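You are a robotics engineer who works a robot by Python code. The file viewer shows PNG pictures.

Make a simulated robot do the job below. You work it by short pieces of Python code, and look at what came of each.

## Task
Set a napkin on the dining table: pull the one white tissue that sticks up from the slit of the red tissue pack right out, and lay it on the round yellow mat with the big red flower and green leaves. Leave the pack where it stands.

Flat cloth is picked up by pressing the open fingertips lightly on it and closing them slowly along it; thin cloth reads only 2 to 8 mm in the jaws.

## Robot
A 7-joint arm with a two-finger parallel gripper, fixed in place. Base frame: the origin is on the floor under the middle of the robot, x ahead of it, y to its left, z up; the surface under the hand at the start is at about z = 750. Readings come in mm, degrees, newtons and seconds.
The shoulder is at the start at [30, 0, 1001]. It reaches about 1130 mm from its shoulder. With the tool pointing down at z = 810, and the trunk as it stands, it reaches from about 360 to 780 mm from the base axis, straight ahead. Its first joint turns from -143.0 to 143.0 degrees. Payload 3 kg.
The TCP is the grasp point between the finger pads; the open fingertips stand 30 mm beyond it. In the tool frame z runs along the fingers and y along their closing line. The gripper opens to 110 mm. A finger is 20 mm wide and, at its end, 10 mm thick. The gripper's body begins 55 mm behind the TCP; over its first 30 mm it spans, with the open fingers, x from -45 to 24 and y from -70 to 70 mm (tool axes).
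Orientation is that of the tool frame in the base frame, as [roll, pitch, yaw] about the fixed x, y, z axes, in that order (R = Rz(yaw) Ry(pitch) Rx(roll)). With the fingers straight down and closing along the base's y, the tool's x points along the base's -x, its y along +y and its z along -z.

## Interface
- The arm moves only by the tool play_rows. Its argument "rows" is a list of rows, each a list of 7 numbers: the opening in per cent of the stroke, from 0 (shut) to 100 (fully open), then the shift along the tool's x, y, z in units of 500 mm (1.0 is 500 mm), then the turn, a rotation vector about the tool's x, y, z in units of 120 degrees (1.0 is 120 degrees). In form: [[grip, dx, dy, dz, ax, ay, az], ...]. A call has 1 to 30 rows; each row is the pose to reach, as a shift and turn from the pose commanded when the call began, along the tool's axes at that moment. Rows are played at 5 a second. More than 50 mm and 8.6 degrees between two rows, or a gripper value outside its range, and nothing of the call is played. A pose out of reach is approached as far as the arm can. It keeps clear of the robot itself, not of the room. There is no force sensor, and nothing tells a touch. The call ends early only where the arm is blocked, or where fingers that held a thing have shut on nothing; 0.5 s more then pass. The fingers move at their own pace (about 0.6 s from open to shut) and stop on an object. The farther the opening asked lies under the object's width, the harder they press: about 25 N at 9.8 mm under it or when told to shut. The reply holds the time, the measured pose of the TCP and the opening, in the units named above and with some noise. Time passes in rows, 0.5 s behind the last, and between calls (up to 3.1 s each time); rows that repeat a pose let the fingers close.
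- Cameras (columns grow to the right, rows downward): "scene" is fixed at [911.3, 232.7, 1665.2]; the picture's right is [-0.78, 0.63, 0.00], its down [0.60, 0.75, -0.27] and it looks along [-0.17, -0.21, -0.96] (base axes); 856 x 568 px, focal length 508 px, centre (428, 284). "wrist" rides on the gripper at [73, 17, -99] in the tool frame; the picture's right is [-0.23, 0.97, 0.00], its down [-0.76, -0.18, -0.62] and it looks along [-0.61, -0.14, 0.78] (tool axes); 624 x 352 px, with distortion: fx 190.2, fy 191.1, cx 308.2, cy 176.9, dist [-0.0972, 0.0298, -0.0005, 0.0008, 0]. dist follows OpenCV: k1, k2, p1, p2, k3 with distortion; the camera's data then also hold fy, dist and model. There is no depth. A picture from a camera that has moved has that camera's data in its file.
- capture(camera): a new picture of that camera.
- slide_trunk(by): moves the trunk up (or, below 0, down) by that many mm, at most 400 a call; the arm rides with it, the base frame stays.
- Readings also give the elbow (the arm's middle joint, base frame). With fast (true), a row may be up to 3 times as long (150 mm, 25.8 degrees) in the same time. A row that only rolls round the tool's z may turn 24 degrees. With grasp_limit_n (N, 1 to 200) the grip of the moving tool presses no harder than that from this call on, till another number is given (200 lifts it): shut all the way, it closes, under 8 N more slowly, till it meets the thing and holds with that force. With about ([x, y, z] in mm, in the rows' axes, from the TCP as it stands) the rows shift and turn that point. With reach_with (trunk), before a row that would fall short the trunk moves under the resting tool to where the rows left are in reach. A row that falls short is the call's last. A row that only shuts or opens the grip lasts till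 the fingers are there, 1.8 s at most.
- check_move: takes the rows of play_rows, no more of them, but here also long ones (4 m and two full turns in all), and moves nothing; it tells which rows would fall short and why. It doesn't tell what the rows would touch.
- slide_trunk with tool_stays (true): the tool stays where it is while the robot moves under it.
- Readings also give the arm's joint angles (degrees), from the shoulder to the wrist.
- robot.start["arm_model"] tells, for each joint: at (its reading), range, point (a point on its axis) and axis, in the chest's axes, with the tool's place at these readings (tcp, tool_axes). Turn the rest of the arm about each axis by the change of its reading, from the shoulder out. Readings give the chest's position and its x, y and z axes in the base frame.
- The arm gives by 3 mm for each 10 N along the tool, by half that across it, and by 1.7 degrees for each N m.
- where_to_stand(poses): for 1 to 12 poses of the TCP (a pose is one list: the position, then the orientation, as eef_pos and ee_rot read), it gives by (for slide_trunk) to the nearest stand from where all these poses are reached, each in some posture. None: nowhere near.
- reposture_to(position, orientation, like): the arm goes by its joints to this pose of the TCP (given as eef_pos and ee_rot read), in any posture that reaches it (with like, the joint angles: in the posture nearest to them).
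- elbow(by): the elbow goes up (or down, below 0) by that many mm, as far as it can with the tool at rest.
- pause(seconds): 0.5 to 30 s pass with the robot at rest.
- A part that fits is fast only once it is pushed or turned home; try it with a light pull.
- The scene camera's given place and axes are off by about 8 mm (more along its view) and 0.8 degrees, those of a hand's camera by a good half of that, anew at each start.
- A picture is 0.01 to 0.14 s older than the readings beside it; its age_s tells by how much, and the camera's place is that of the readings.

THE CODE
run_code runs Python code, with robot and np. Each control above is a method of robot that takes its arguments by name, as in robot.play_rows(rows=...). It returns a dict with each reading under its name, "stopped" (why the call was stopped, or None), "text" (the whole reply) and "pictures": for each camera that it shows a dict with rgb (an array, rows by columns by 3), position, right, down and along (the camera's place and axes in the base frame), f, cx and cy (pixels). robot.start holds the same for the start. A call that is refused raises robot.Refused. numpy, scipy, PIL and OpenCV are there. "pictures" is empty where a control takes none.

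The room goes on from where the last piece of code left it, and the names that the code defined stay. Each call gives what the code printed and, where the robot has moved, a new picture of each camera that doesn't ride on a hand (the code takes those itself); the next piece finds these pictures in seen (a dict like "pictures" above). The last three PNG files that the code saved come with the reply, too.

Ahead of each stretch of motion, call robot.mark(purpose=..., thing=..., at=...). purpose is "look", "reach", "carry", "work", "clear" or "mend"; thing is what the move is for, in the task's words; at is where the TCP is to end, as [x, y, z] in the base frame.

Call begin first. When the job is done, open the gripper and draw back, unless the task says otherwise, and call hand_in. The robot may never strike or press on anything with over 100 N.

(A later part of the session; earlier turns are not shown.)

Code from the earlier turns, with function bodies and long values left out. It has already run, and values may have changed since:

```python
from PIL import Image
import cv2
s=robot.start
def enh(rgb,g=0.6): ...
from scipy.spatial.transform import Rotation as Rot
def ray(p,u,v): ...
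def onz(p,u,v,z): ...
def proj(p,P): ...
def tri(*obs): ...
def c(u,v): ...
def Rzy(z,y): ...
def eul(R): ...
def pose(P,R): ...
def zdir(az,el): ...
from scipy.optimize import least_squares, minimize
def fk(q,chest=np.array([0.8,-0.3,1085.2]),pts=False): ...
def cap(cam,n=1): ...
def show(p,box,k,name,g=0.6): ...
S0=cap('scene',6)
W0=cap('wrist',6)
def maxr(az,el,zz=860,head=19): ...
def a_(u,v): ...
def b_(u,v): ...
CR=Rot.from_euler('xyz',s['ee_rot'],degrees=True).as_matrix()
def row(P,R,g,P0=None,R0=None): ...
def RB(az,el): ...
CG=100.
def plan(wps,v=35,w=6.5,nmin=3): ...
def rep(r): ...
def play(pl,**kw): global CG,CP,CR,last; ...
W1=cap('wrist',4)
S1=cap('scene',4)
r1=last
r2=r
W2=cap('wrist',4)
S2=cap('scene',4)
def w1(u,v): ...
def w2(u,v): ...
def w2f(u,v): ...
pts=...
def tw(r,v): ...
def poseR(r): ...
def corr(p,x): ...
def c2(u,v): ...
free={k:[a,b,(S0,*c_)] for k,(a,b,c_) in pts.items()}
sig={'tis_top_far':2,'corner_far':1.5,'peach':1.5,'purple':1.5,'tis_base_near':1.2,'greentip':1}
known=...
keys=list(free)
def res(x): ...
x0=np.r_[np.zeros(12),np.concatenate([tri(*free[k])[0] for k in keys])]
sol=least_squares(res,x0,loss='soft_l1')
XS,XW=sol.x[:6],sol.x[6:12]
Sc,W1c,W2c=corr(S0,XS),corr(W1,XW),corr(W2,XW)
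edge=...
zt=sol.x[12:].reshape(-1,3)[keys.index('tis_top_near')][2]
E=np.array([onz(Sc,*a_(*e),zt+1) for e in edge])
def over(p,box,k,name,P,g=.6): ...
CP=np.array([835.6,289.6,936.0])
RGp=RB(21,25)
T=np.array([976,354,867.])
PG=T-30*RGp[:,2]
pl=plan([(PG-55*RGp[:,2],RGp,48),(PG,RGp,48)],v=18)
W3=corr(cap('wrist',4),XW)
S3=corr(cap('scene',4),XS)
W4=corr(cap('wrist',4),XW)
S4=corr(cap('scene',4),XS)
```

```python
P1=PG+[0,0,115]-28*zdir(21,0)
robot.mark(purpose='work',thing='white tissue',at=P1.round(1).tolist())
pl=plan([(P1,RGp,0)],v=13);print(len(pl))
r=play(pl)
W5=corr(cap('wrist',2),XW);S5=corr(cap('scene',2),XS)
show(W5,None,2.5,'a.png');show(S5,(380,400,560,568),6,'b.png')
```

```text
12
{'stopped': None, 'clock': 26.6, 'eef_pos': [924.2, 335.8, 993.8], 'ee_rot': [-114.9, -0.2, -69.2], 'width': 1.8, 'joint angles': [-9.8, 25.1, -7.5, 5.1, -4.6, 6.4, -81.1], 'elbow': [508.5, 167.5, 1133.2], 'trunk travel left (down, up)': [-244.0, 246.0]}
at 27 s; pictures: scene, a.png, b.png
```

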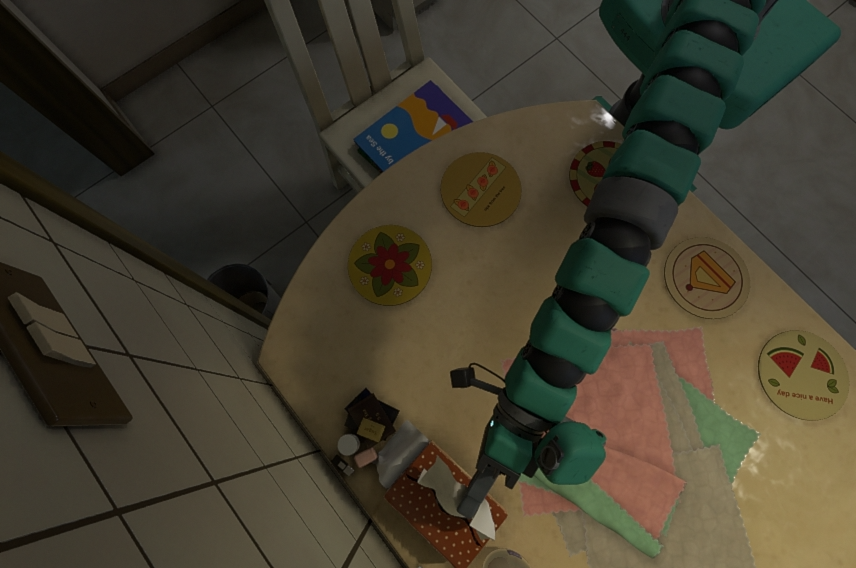

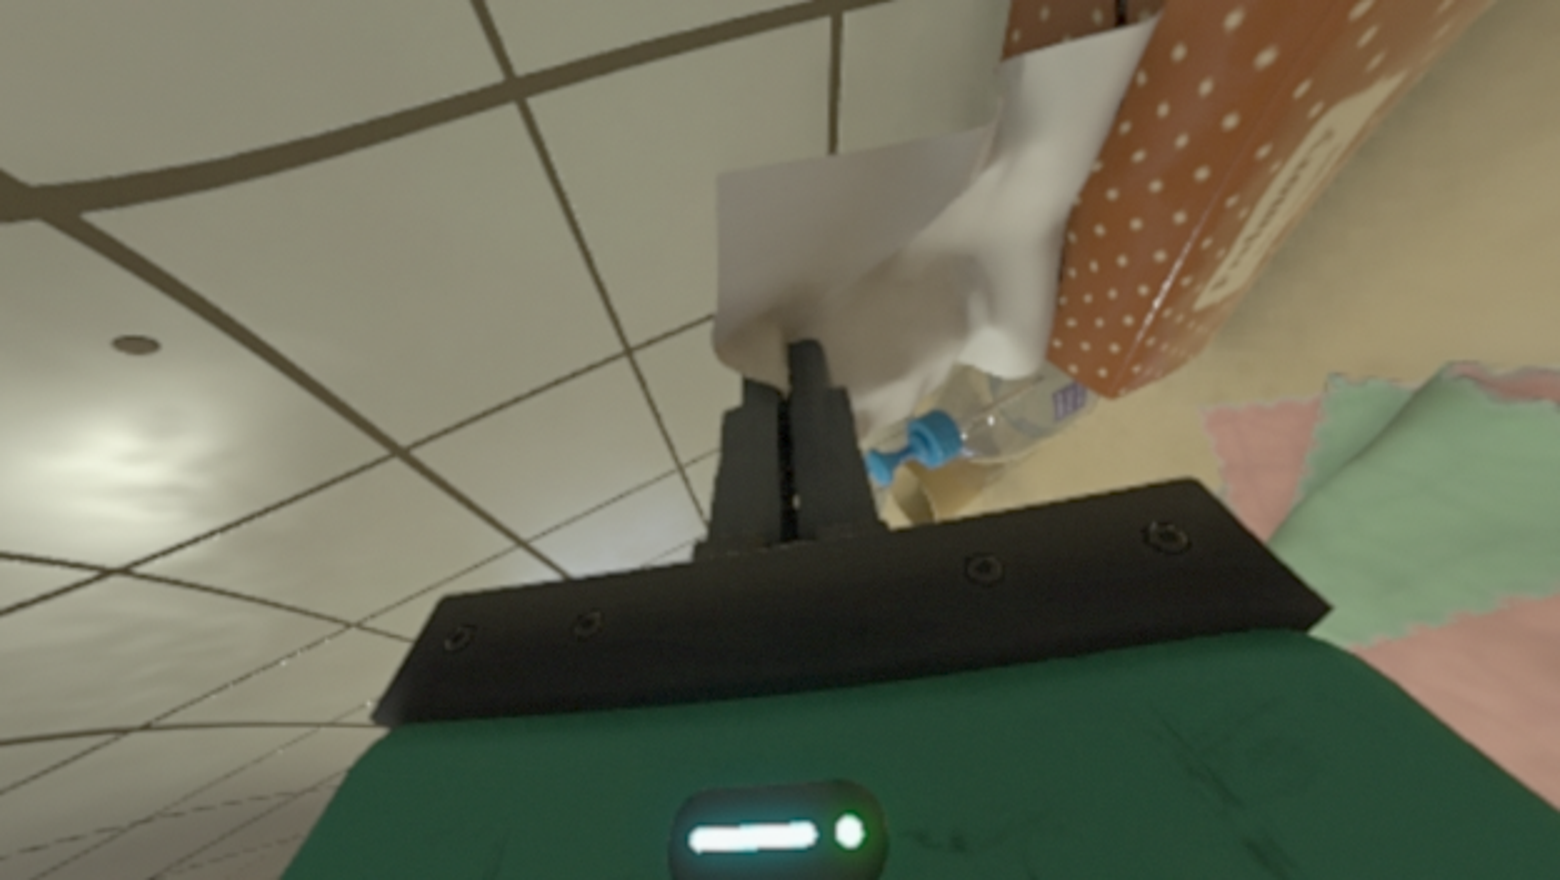

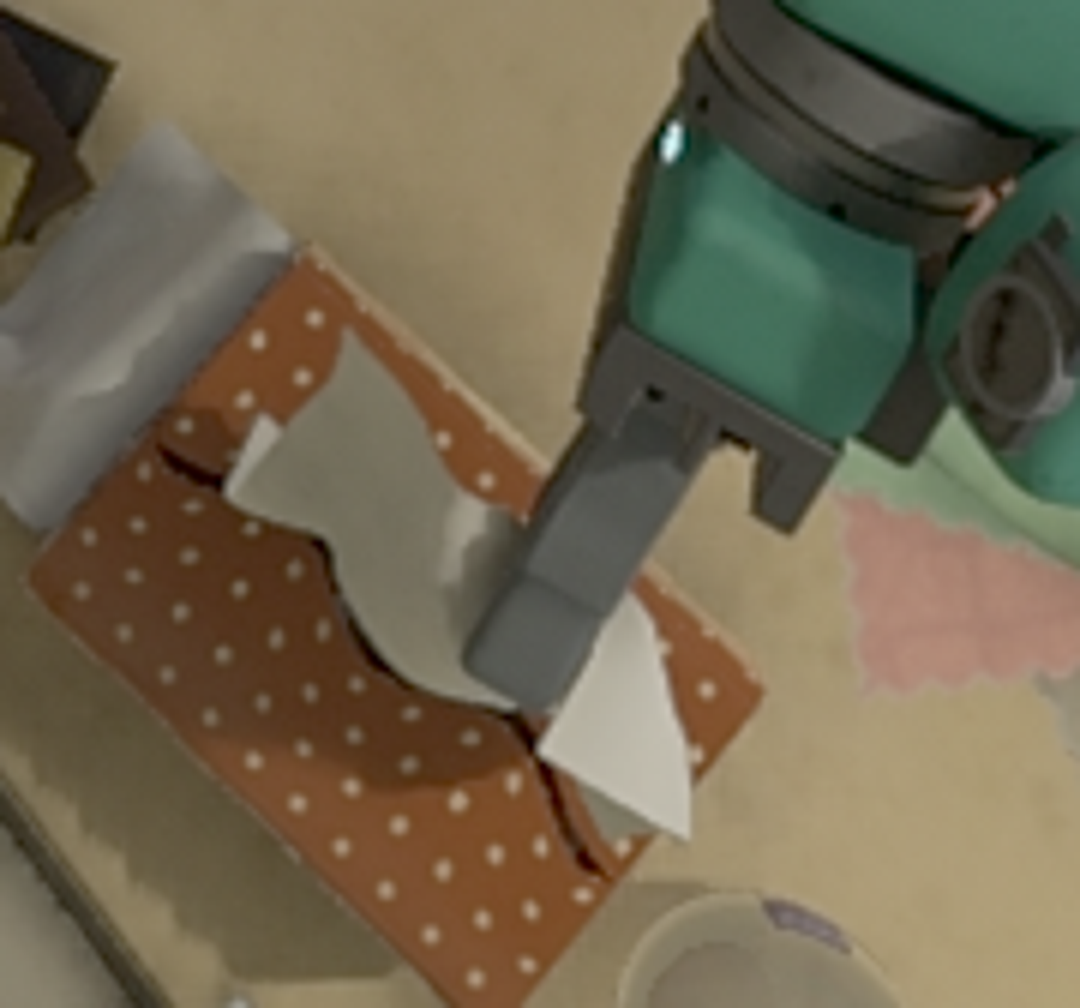

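```python
W5=corr(cap('wrist',4),XW);S5=corr(cap('scene',4),XS)
show(W5,(270,0,490,200),6,'a.png');show(S5,(400,440,520,560),9,'b.png')
def f5(u,v):return (W5,u/2.5-.5,v/2.5-.5)
def s5(u,v):return (S5,380+u/6-.5,400+v/6-.5)
for a in [(720,175),(995,125),(1003,60),(1160,18)]:
    print(a,[(b,tri(f5(*a),s5(*b))) for b in [(345,325),(280,435),(225,495),(262,415)]])
```

```text
(720, 175) [((345, 325), (array([ 933.4,  269.9, 1000. ]), [0.4, 0.4])), ((280, 435), (array([957. , 280.2, 991.7]), [1.5, 1.5])), ((225, 495), (array([972.3, 285. , 986.6]), [4.5, 4.5])), ((262, 415), (array([956.2, 277. , 992.3]), [4.0, 4.0]))]
(995, 125) [((345, 325), (array([934.1, 275.2, 940.3]), [1.5, 1.5])), ((280, 435), (array([960.7, 288.6, 910. ]), [4.3, 4.3])), ((225, 495), (array([978.5, 295.3, 890.9]), [8.2, 8.2])), ((262, 415), (array([959.5, 284.6, 913.1]), [7.1, 7.1]))]
(1003, 60) [((345, 325), (array([936.3, 270.5, 938.1]), [3.9, 3.9])), ((280, 435), (array([964.3, 282.4, 905.9]), [2.9, 2.9])), ((225, 495), (array([983.4, 288.5, 884.7]), [0.3, 0.3])), ((262, 415), (array([963.5, 278.9, 908. ]), [0.0, 0.0]))]
(1160, 18) [((345, 325), (array([937.7, 273. , 890.1]), [4.4, 4.4])), ((280, 435), (array([968.9, 287. , 835.6]), [3.5, 3.5])), ((225, 495), (array([991.1, 294.7, 798. ]), [0.7, 0.7])), ((262, 415), (array([968. , 283.1, 839.1]), [0.3, 0.3]))]
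at 27 s; pictures: a.png, b.png
```

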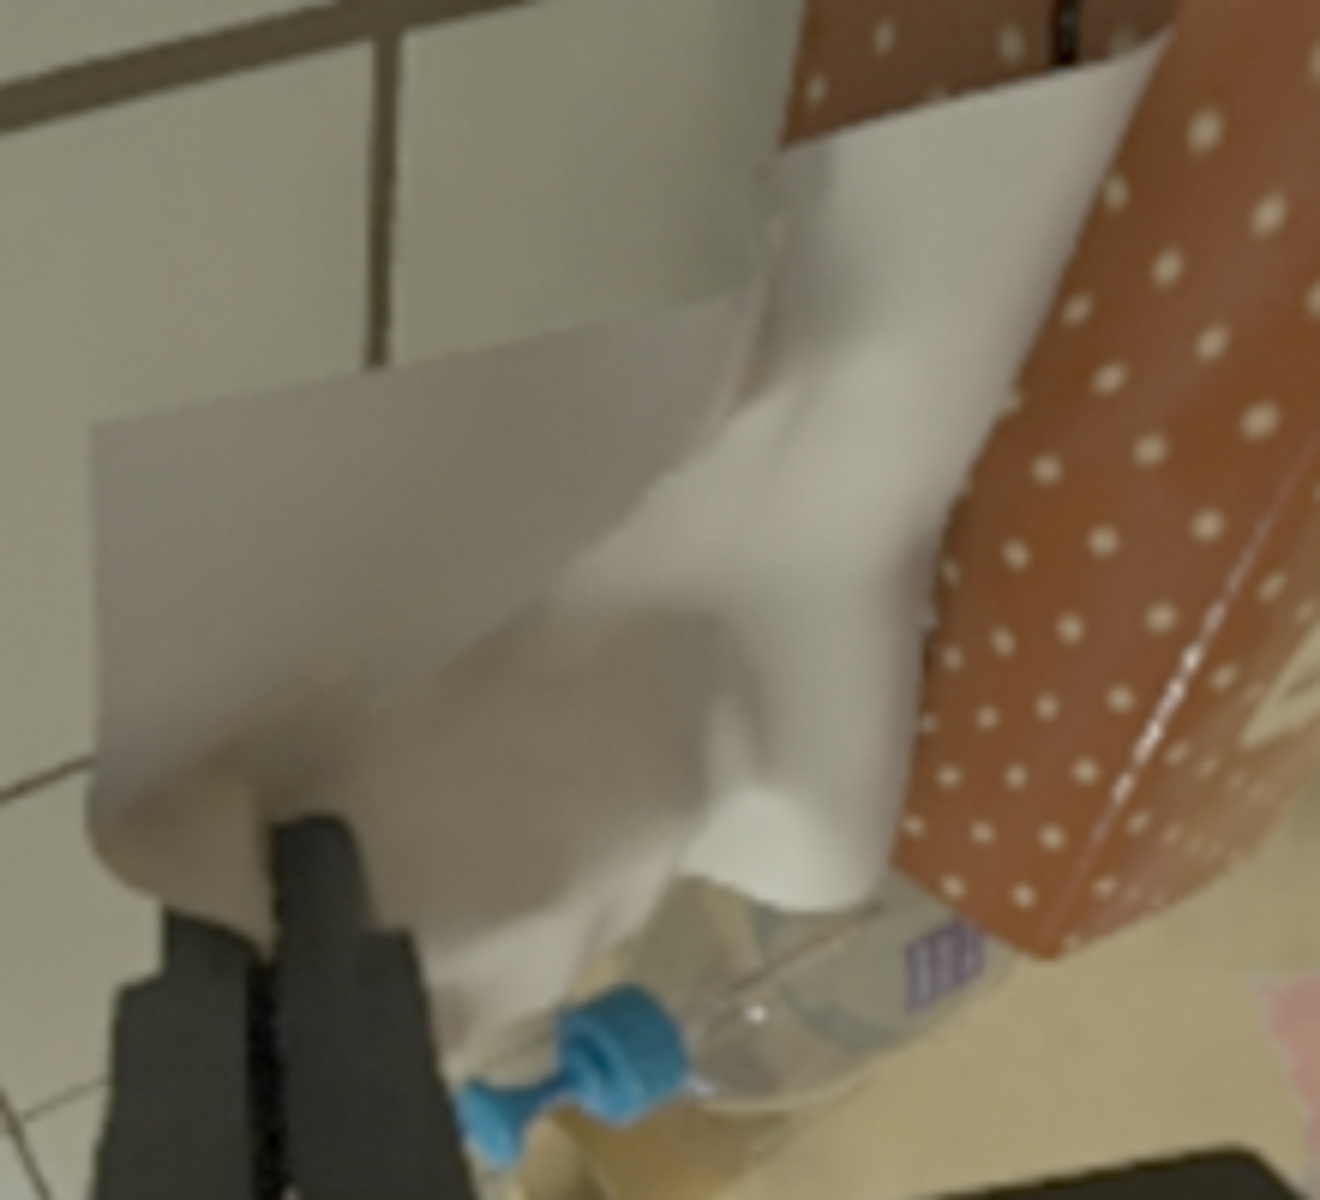

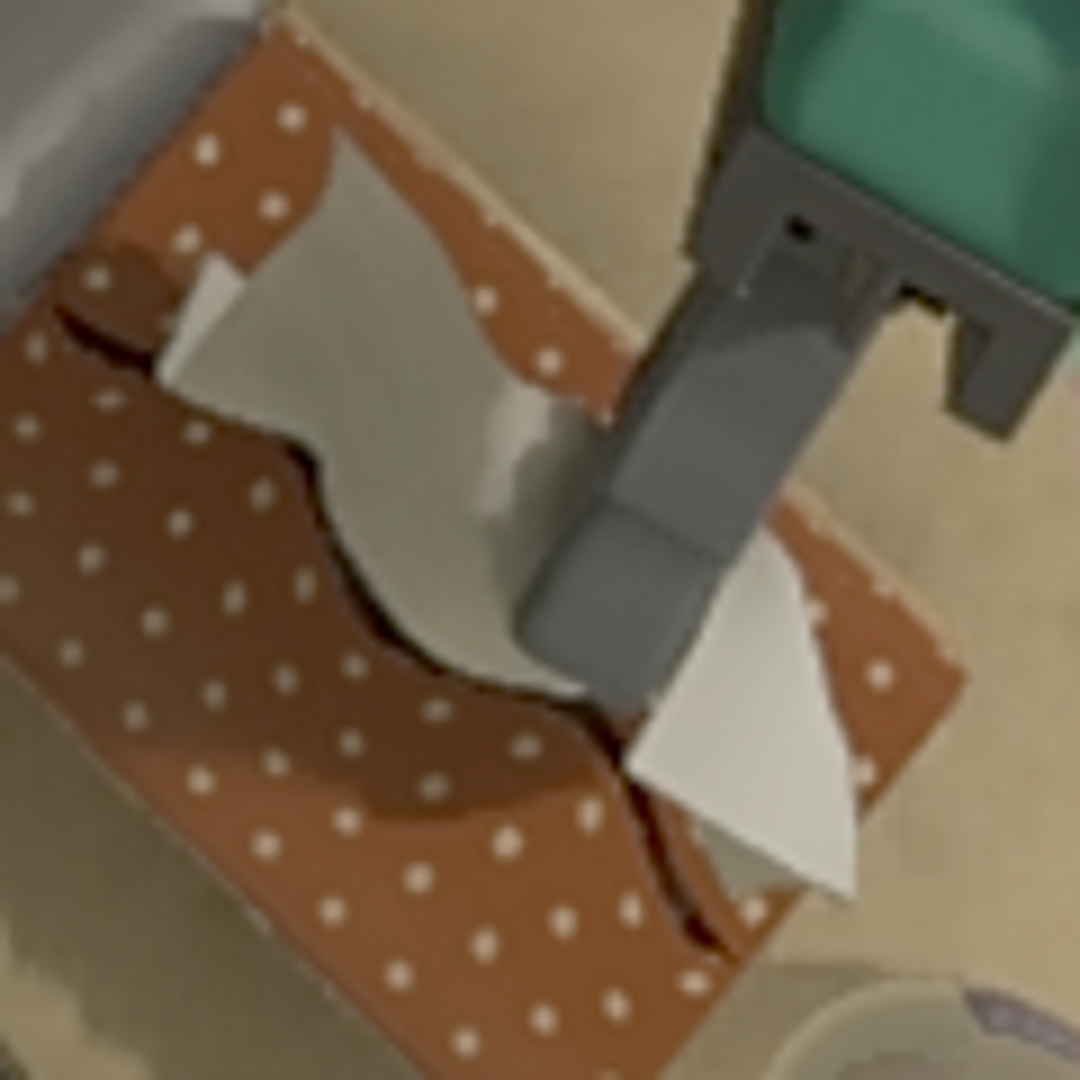

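```python
R6=RB(7,26);P6=np.array([872,-21,925.])-30*R6[:,2]
robot.mark(purpose='carry',thing='white tissue',at=P6.round(1).tolist())
pl=plan([([872,295,1014],RB(19,25),0),([846,140,985],RB(13,25.5),0),(P6,R6,0)],v=28);print(len(pl))
r=play(pl)
W6=corr(cap('wrist',2),XW);S6=corr(cap('scene',2),XS)
show(W6,None,2.5,'a.png');show(S6,(260,160,480,350),5,'b.png')
```

```text
17
{'stopped': None, 'clock': 31.0, 'eef_pos': [845.5, -22.7, 935.4], 'ee_rot': [-116.2, 0.0, -83.1], 'width': 1.8, 'joint angles': [-5.2, 16.7, 10.6, 20.9, -32.9, -6.1, -78.8], 'elbow': [453.5, -57.4, 1203.8], 'trunk travel left (down, up)': [-244.0, 246.0]}
at 31 s; pictures: scene, a.png, b.png
```

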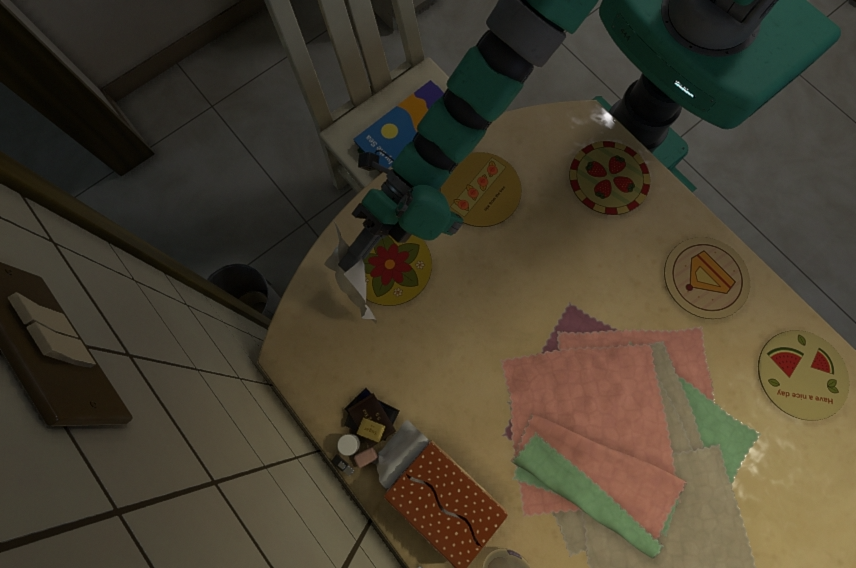

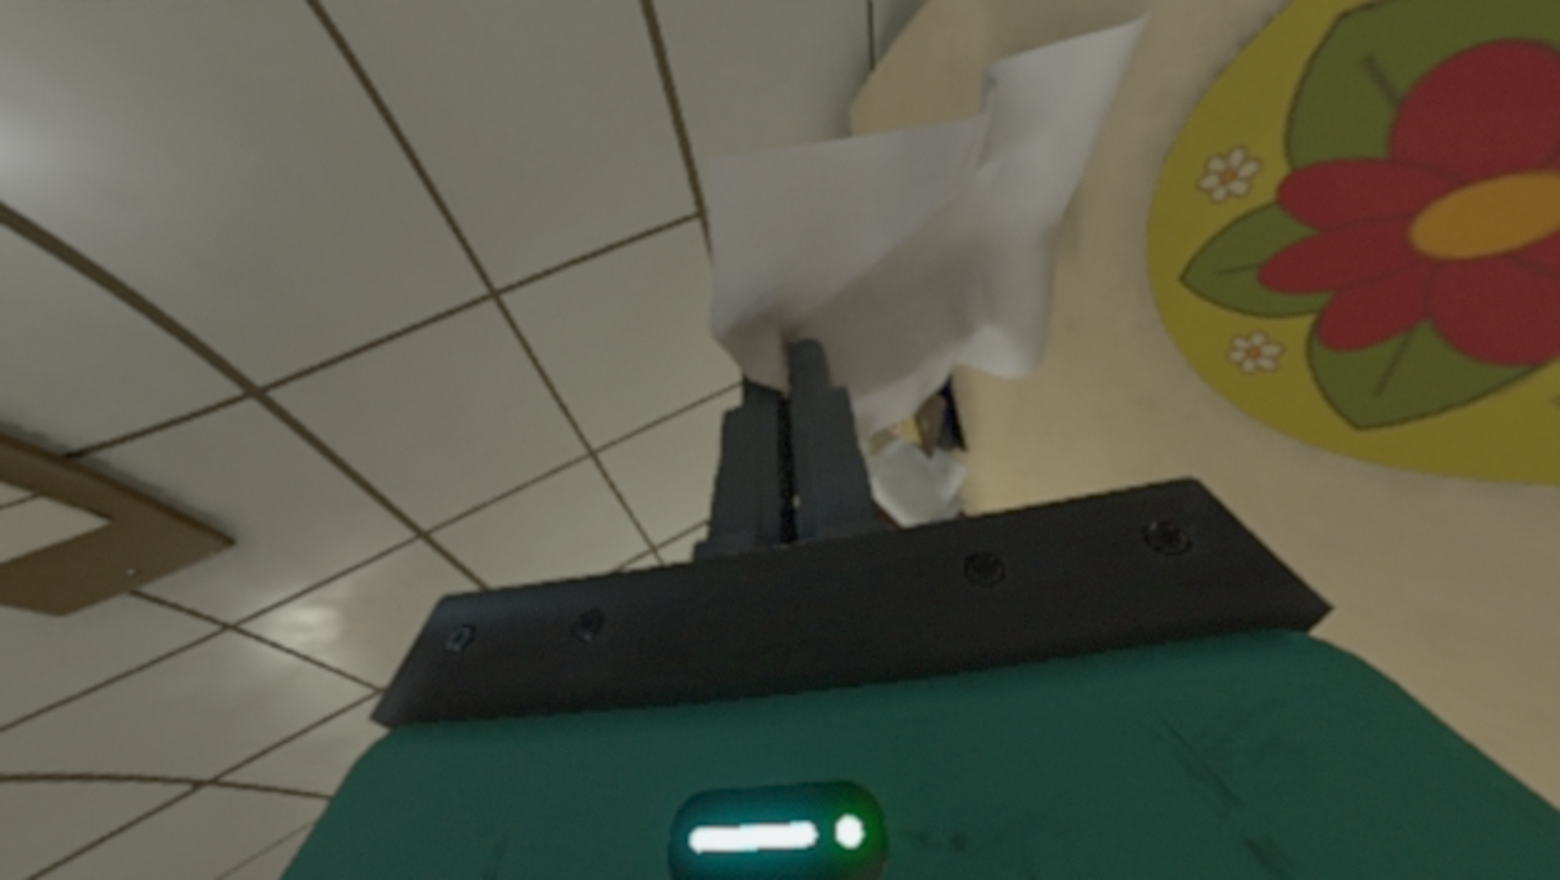

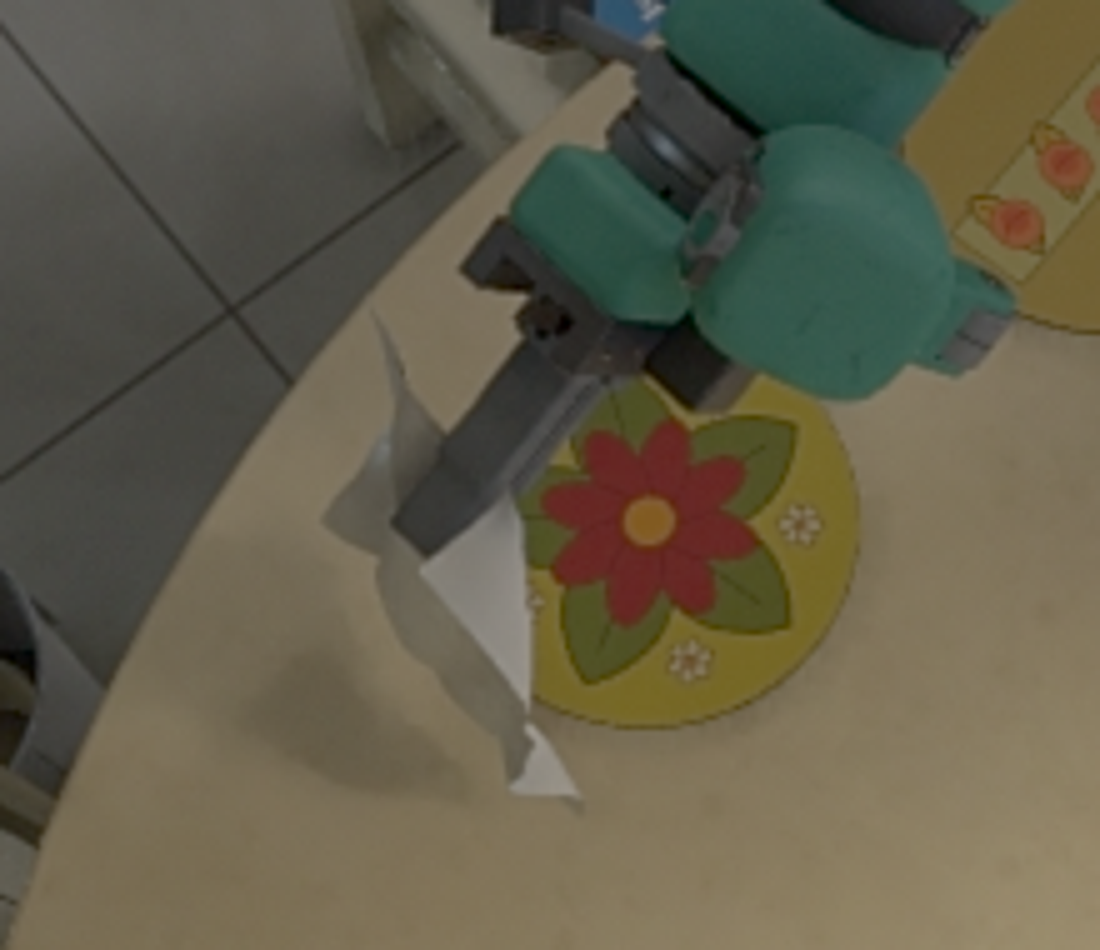

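```python
def f6(u,v):return (W6,u/2.5-.5,v/2.5-.5)
def s6(u,v):return (S6,260+u/5-.5,160+v/5-.5)
print('centre',tri(f6(1490,216),s6(650,520)),'daisy',tri(f6(1254,352),s6(690,660)),'leaf',tri(f6(1181,279),s6(590,685)),tri(f6(1360,430),s6(790,630)))
print('top near',tri(f6(705,160),s6(372,308)),'crease2',tri(f6(988,68),s6(320,520)),'crease1',tri(f6(985,117),s6(390,430)))
print('far bottom',tri(f6(1035,375),s6(582,805)),tri(f6(955,362),s6(510,793)))
for z in (770,780,790,800): print(onz(*f6(1148,17),z),onz(*s6(582,805),z))
print('mat rim',[onz(*f6(*a),753) for a in[(1146,230),(1290,0),(1250,415),(1500,482)]])
```

```text
centre (array([790.5, -31.2, 752.3]), [0.4, 0.4]) daisy (array([813. ,  20.8, 753.4]), [0.3, 0.3]) leaf (array([847.8,   4. , 751.8]), [0.3, 0.3]) (array([776.2,  35.3, 751.7]), [1.2, 1.2])
top near (array([840.6, -87.1, 941.2]), [3.1, 3.1]) crease2 (array([888.7, -80.8, 831.1]), [0.1, 0.1]) crease1 (array([853.7, -77.8, 867.8]), [0.4, 0.4])
far bottom (array([877.5,  47.7, 794.1]), [2.2, 2.2]) (array([896.3,  35.5, 828. ]), [0.6, 0.6])
[880.93 -82.43 770.  ] [878.33  41.46 770.  ]
[874.84 -83.68 780.  ] [878.74  43.57 780.  ]
[868.76 -84.92 790.  ] [879.15  45.67 790.  ]
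[862.67 -86.17 800.  ] [879.57  47.78 800.  ]
mat rim [array([867.47, -11.56, 753.  ]), array([853.16, -79.53, 753.  ]), array([802.38,  46.75, 753.  ]), array([747.49,  36.01, 753.  ])]
at 31 s; pictures: none, as the robot has not moved
```

```python
def tp(T,az,el,g=0):
    R=RB(az,el);return (np.array(T,float)-30*R[:,2],R,g)
wp=[tp([866,-29,892],7,25),tp([842,-30,879],7,24),tp([805,-30,862],7,25),tp([770,-30,833],7,29)]
robot.mark(purpose='carry',thing='white tissue',at=wp[-1][0].round(1).tolist())
pl=plan(wp,v=16);print(len(pl))
r=play(pl)
W7=corr(cap('wrist',2),XW);S7=corr(cap('scene',2),XS)
show(W7,None,2.5,'a.png');show(S7,(290,160,510,350),5,'b.png')
```

```text
12
{'stopped': None, 'clock': 34.1, 'eef_pos': [744.1, -31.6, 846.2], 'ee_rot': [-119.0, 0.0, -83.1], 'width': 1.8, 'joint angles': [3.2, 15.8, 7.0, 28.0, -20.6, -13.2, -92.4], 'elbow': [431.1, -76.1, 1178.6], 'trunk travel left (down, up)': [-244.0, 246.0]}
at 34 s; pictures: scene, a.png, b.png
```

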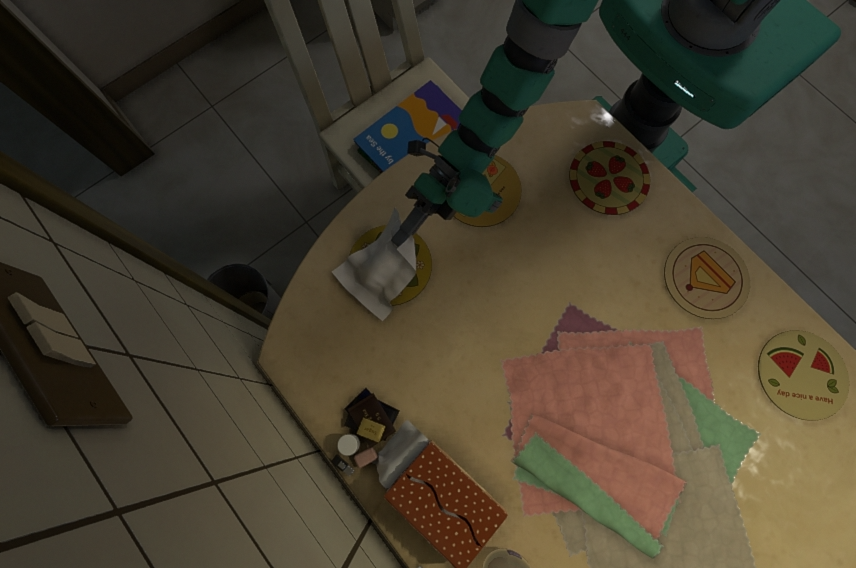

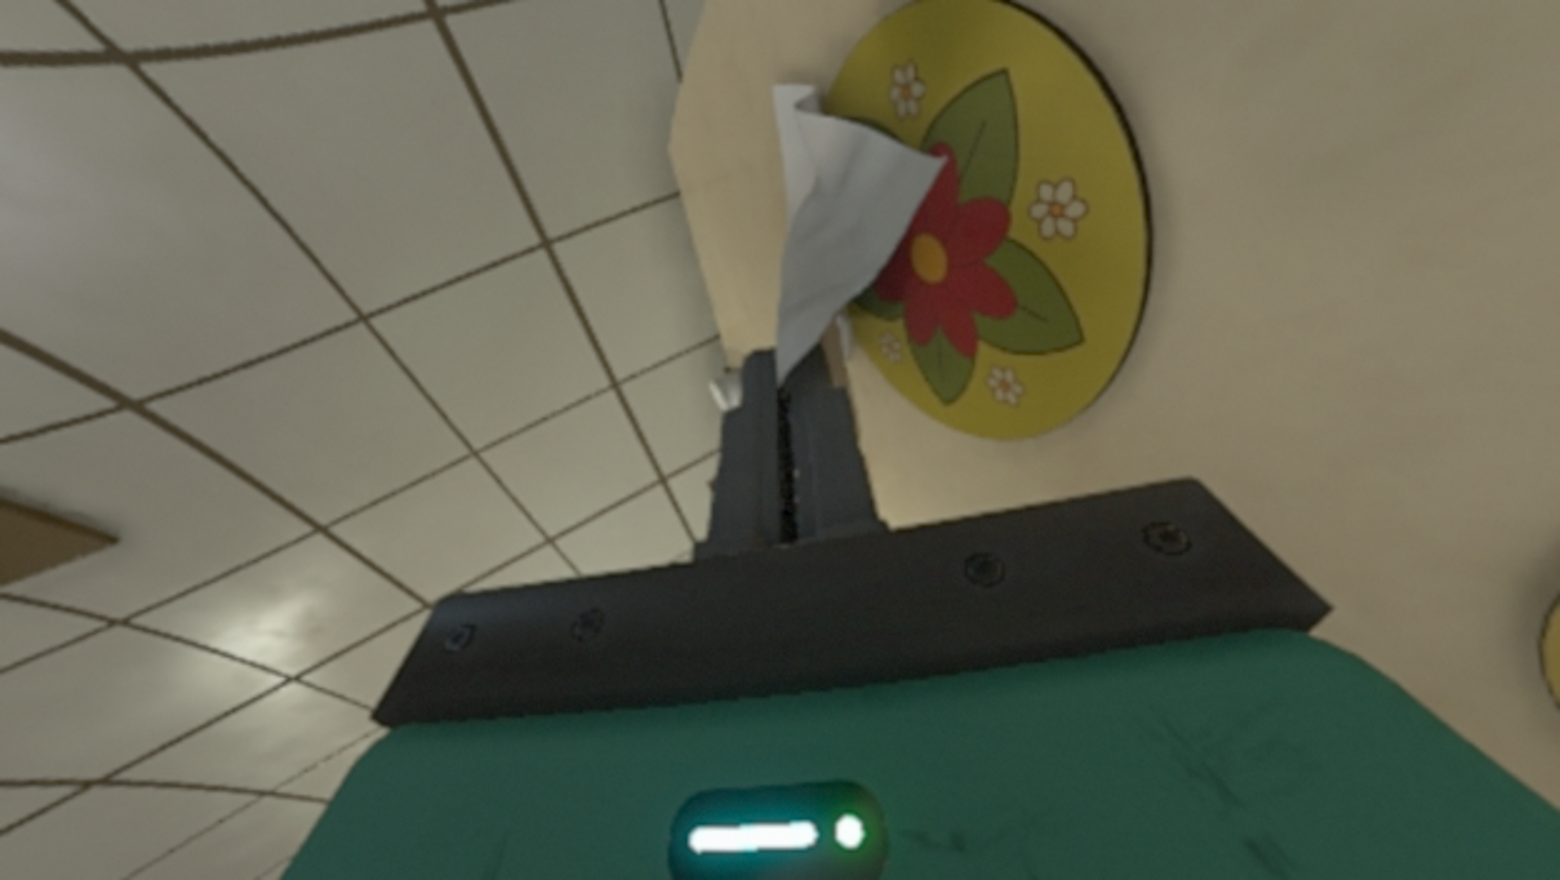

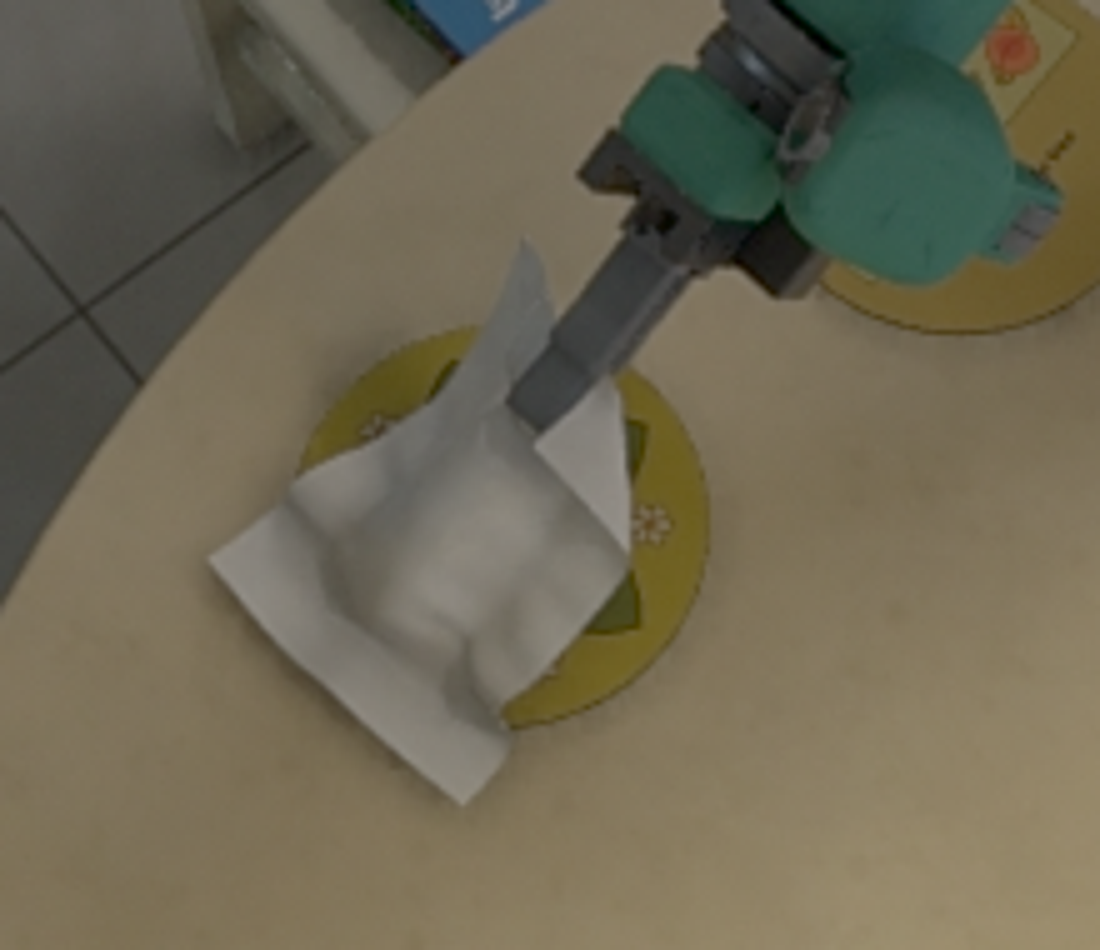

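```python
def f7(u,v):return (W7,u/2.5-.5,v/2.5-.5)
def s7(u,v):return (S7,290+u/5-.5,160+v/5-.5)
print(tri(f7(774,86),s7(208,558)),onz(*s7(463,807),753),tri(f7(948,157),s7(525,238)),onz(*s7(630,555),810))
print('mat',onz(*f7(929,257),752.5))
```

```text
(array([884.4, -87.6, 758. ]), [0.3, 0.3]) [869.39  45.66 753.  ] (array([726.5, -90.8, 815.2]), [0.2, 0.2]) [771.7   24.23 810.  ]
mat [793.2  -30.96 752.5 ]
at 34 s; pictures: none, as the robot has not moved
```

```python
wp=[tp([744,-33,800],7,37),tp([729,-36,770],7,45)]
robot.mark(purpose='carry',thing='white tissue',at=wp[-1][0].round(1).tolist())
pl=plan(wp,v=15);print(len(pl))
r=play(pl)
W8=corr(cap('wrist',2),XW);S8=corr(cap('scene',2),XS)
show(W8,None,2.5,'a.png');show(S8,(290,160,510,350),5,'b.png')
```

```text
7
{'stopped': None, 'clock': 36.0, 'eef_pos': [707.7, -34.4, 793.4], 'ee_rot': [-134.8, 0.3, -82.9], 'width': 1.8, 'joint angles': [2.9, 16.1, 6.8, 27.3, -21.2, -7.3, -90.9], 'elbow': [437.1, -75.1, 1174.3], 'trunk travel left (down, up)': [-244.0, 246.0]}
at 36 s; pictures: scene, a.png, b.png
```

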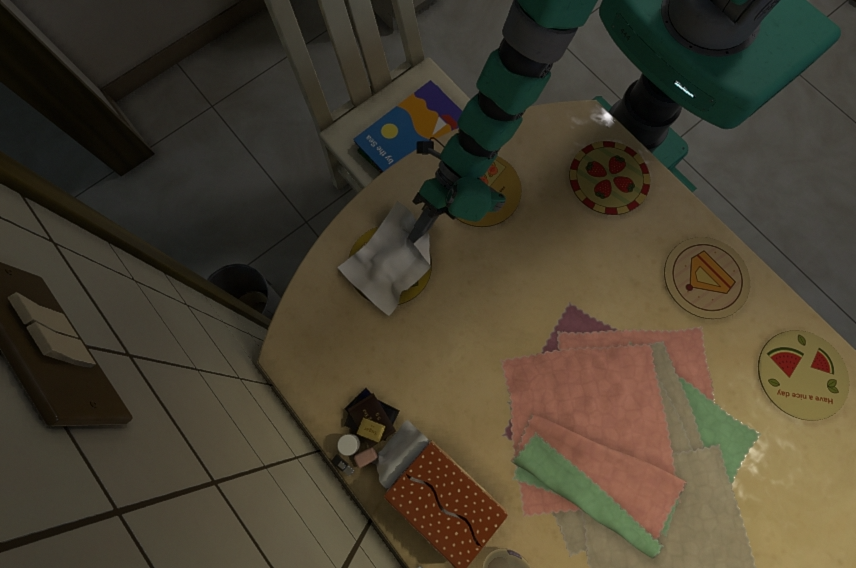

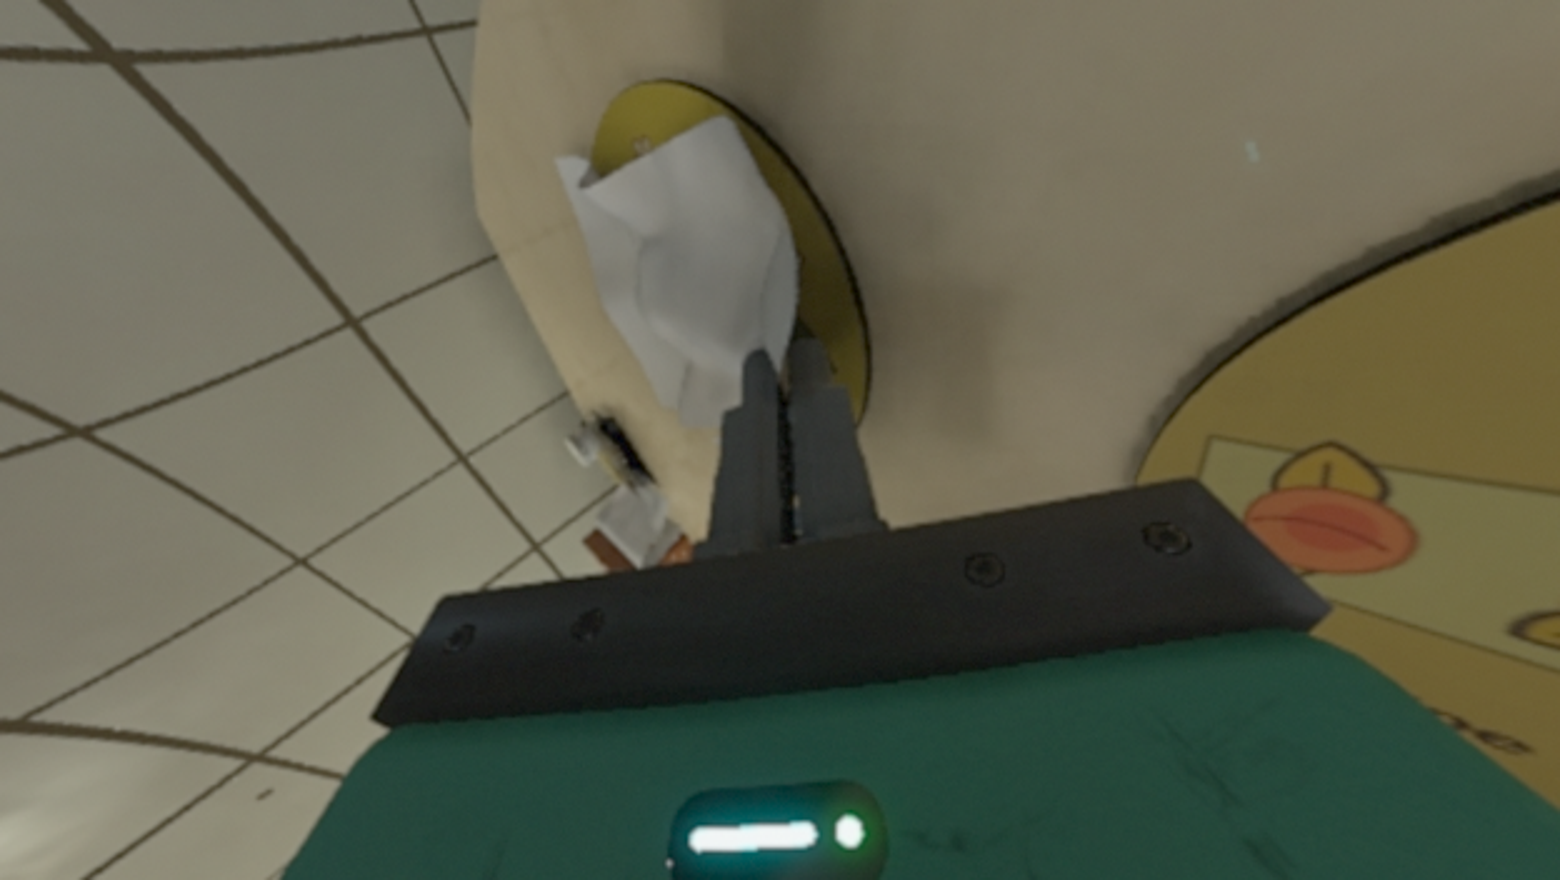

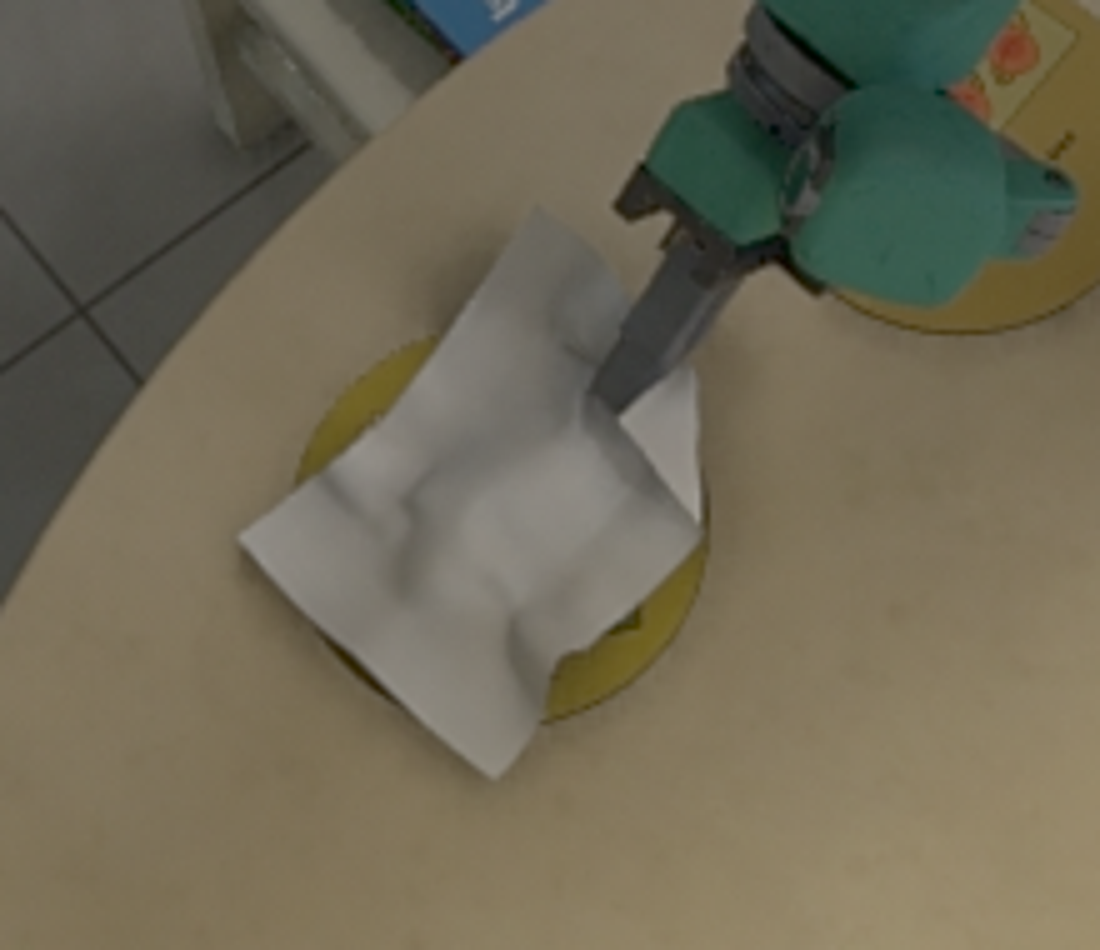

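```python
a=tp([729,-36,770],7,45,11);b=tp([729,-36,772],7,45,22)
sv=(CP,CR,CG);CP,CR,CG=b
wp=[tp([700,-39,787],7,45,26),tp([670,-43,820],7,45,45),tp([620,-49,900],7,45,100)]
pl=[a,b]+plan(wp,v=22);CP,CR,CG=sv;print(len(pl))
robot.mark(purpose='clear',thing='white tissue',at=wp[-1][0].round(1).tolist())
r=play(pl)
W9=corr(cap('wrist',2),XW);S9=corr(cap('scene',4),XS)
show(W9,None,2.5,'a.png');show(S9,(290,160,510,350),5,'b.png')
A=S0['rgb'];B=S9['rgb']
Image.fromarray(np.hstack([enh(A[370:568,320:560]),enh(B[370:568,320:560])])).resize((1440,594),Image.BICUBIC).save('c.png')
```

```text
12
{'stopped': None, 'clock': 39.1, 'eef_pos': [597.5, -49.8, 920.1], 'ee_rot': [-134.7, 0.1, -83.0], 'width': 109.6, 'joint angles': [9.6, 7.1, 6.2, 33.4, -20.6, -6.0, -93.4], 'elbow': [315.3, -86.9, 1295.3], 'trunk travel left (down, up)': [-244.0, 246.0]}
at 39 s; pictures: scene, a.png, b.png, c.png
```

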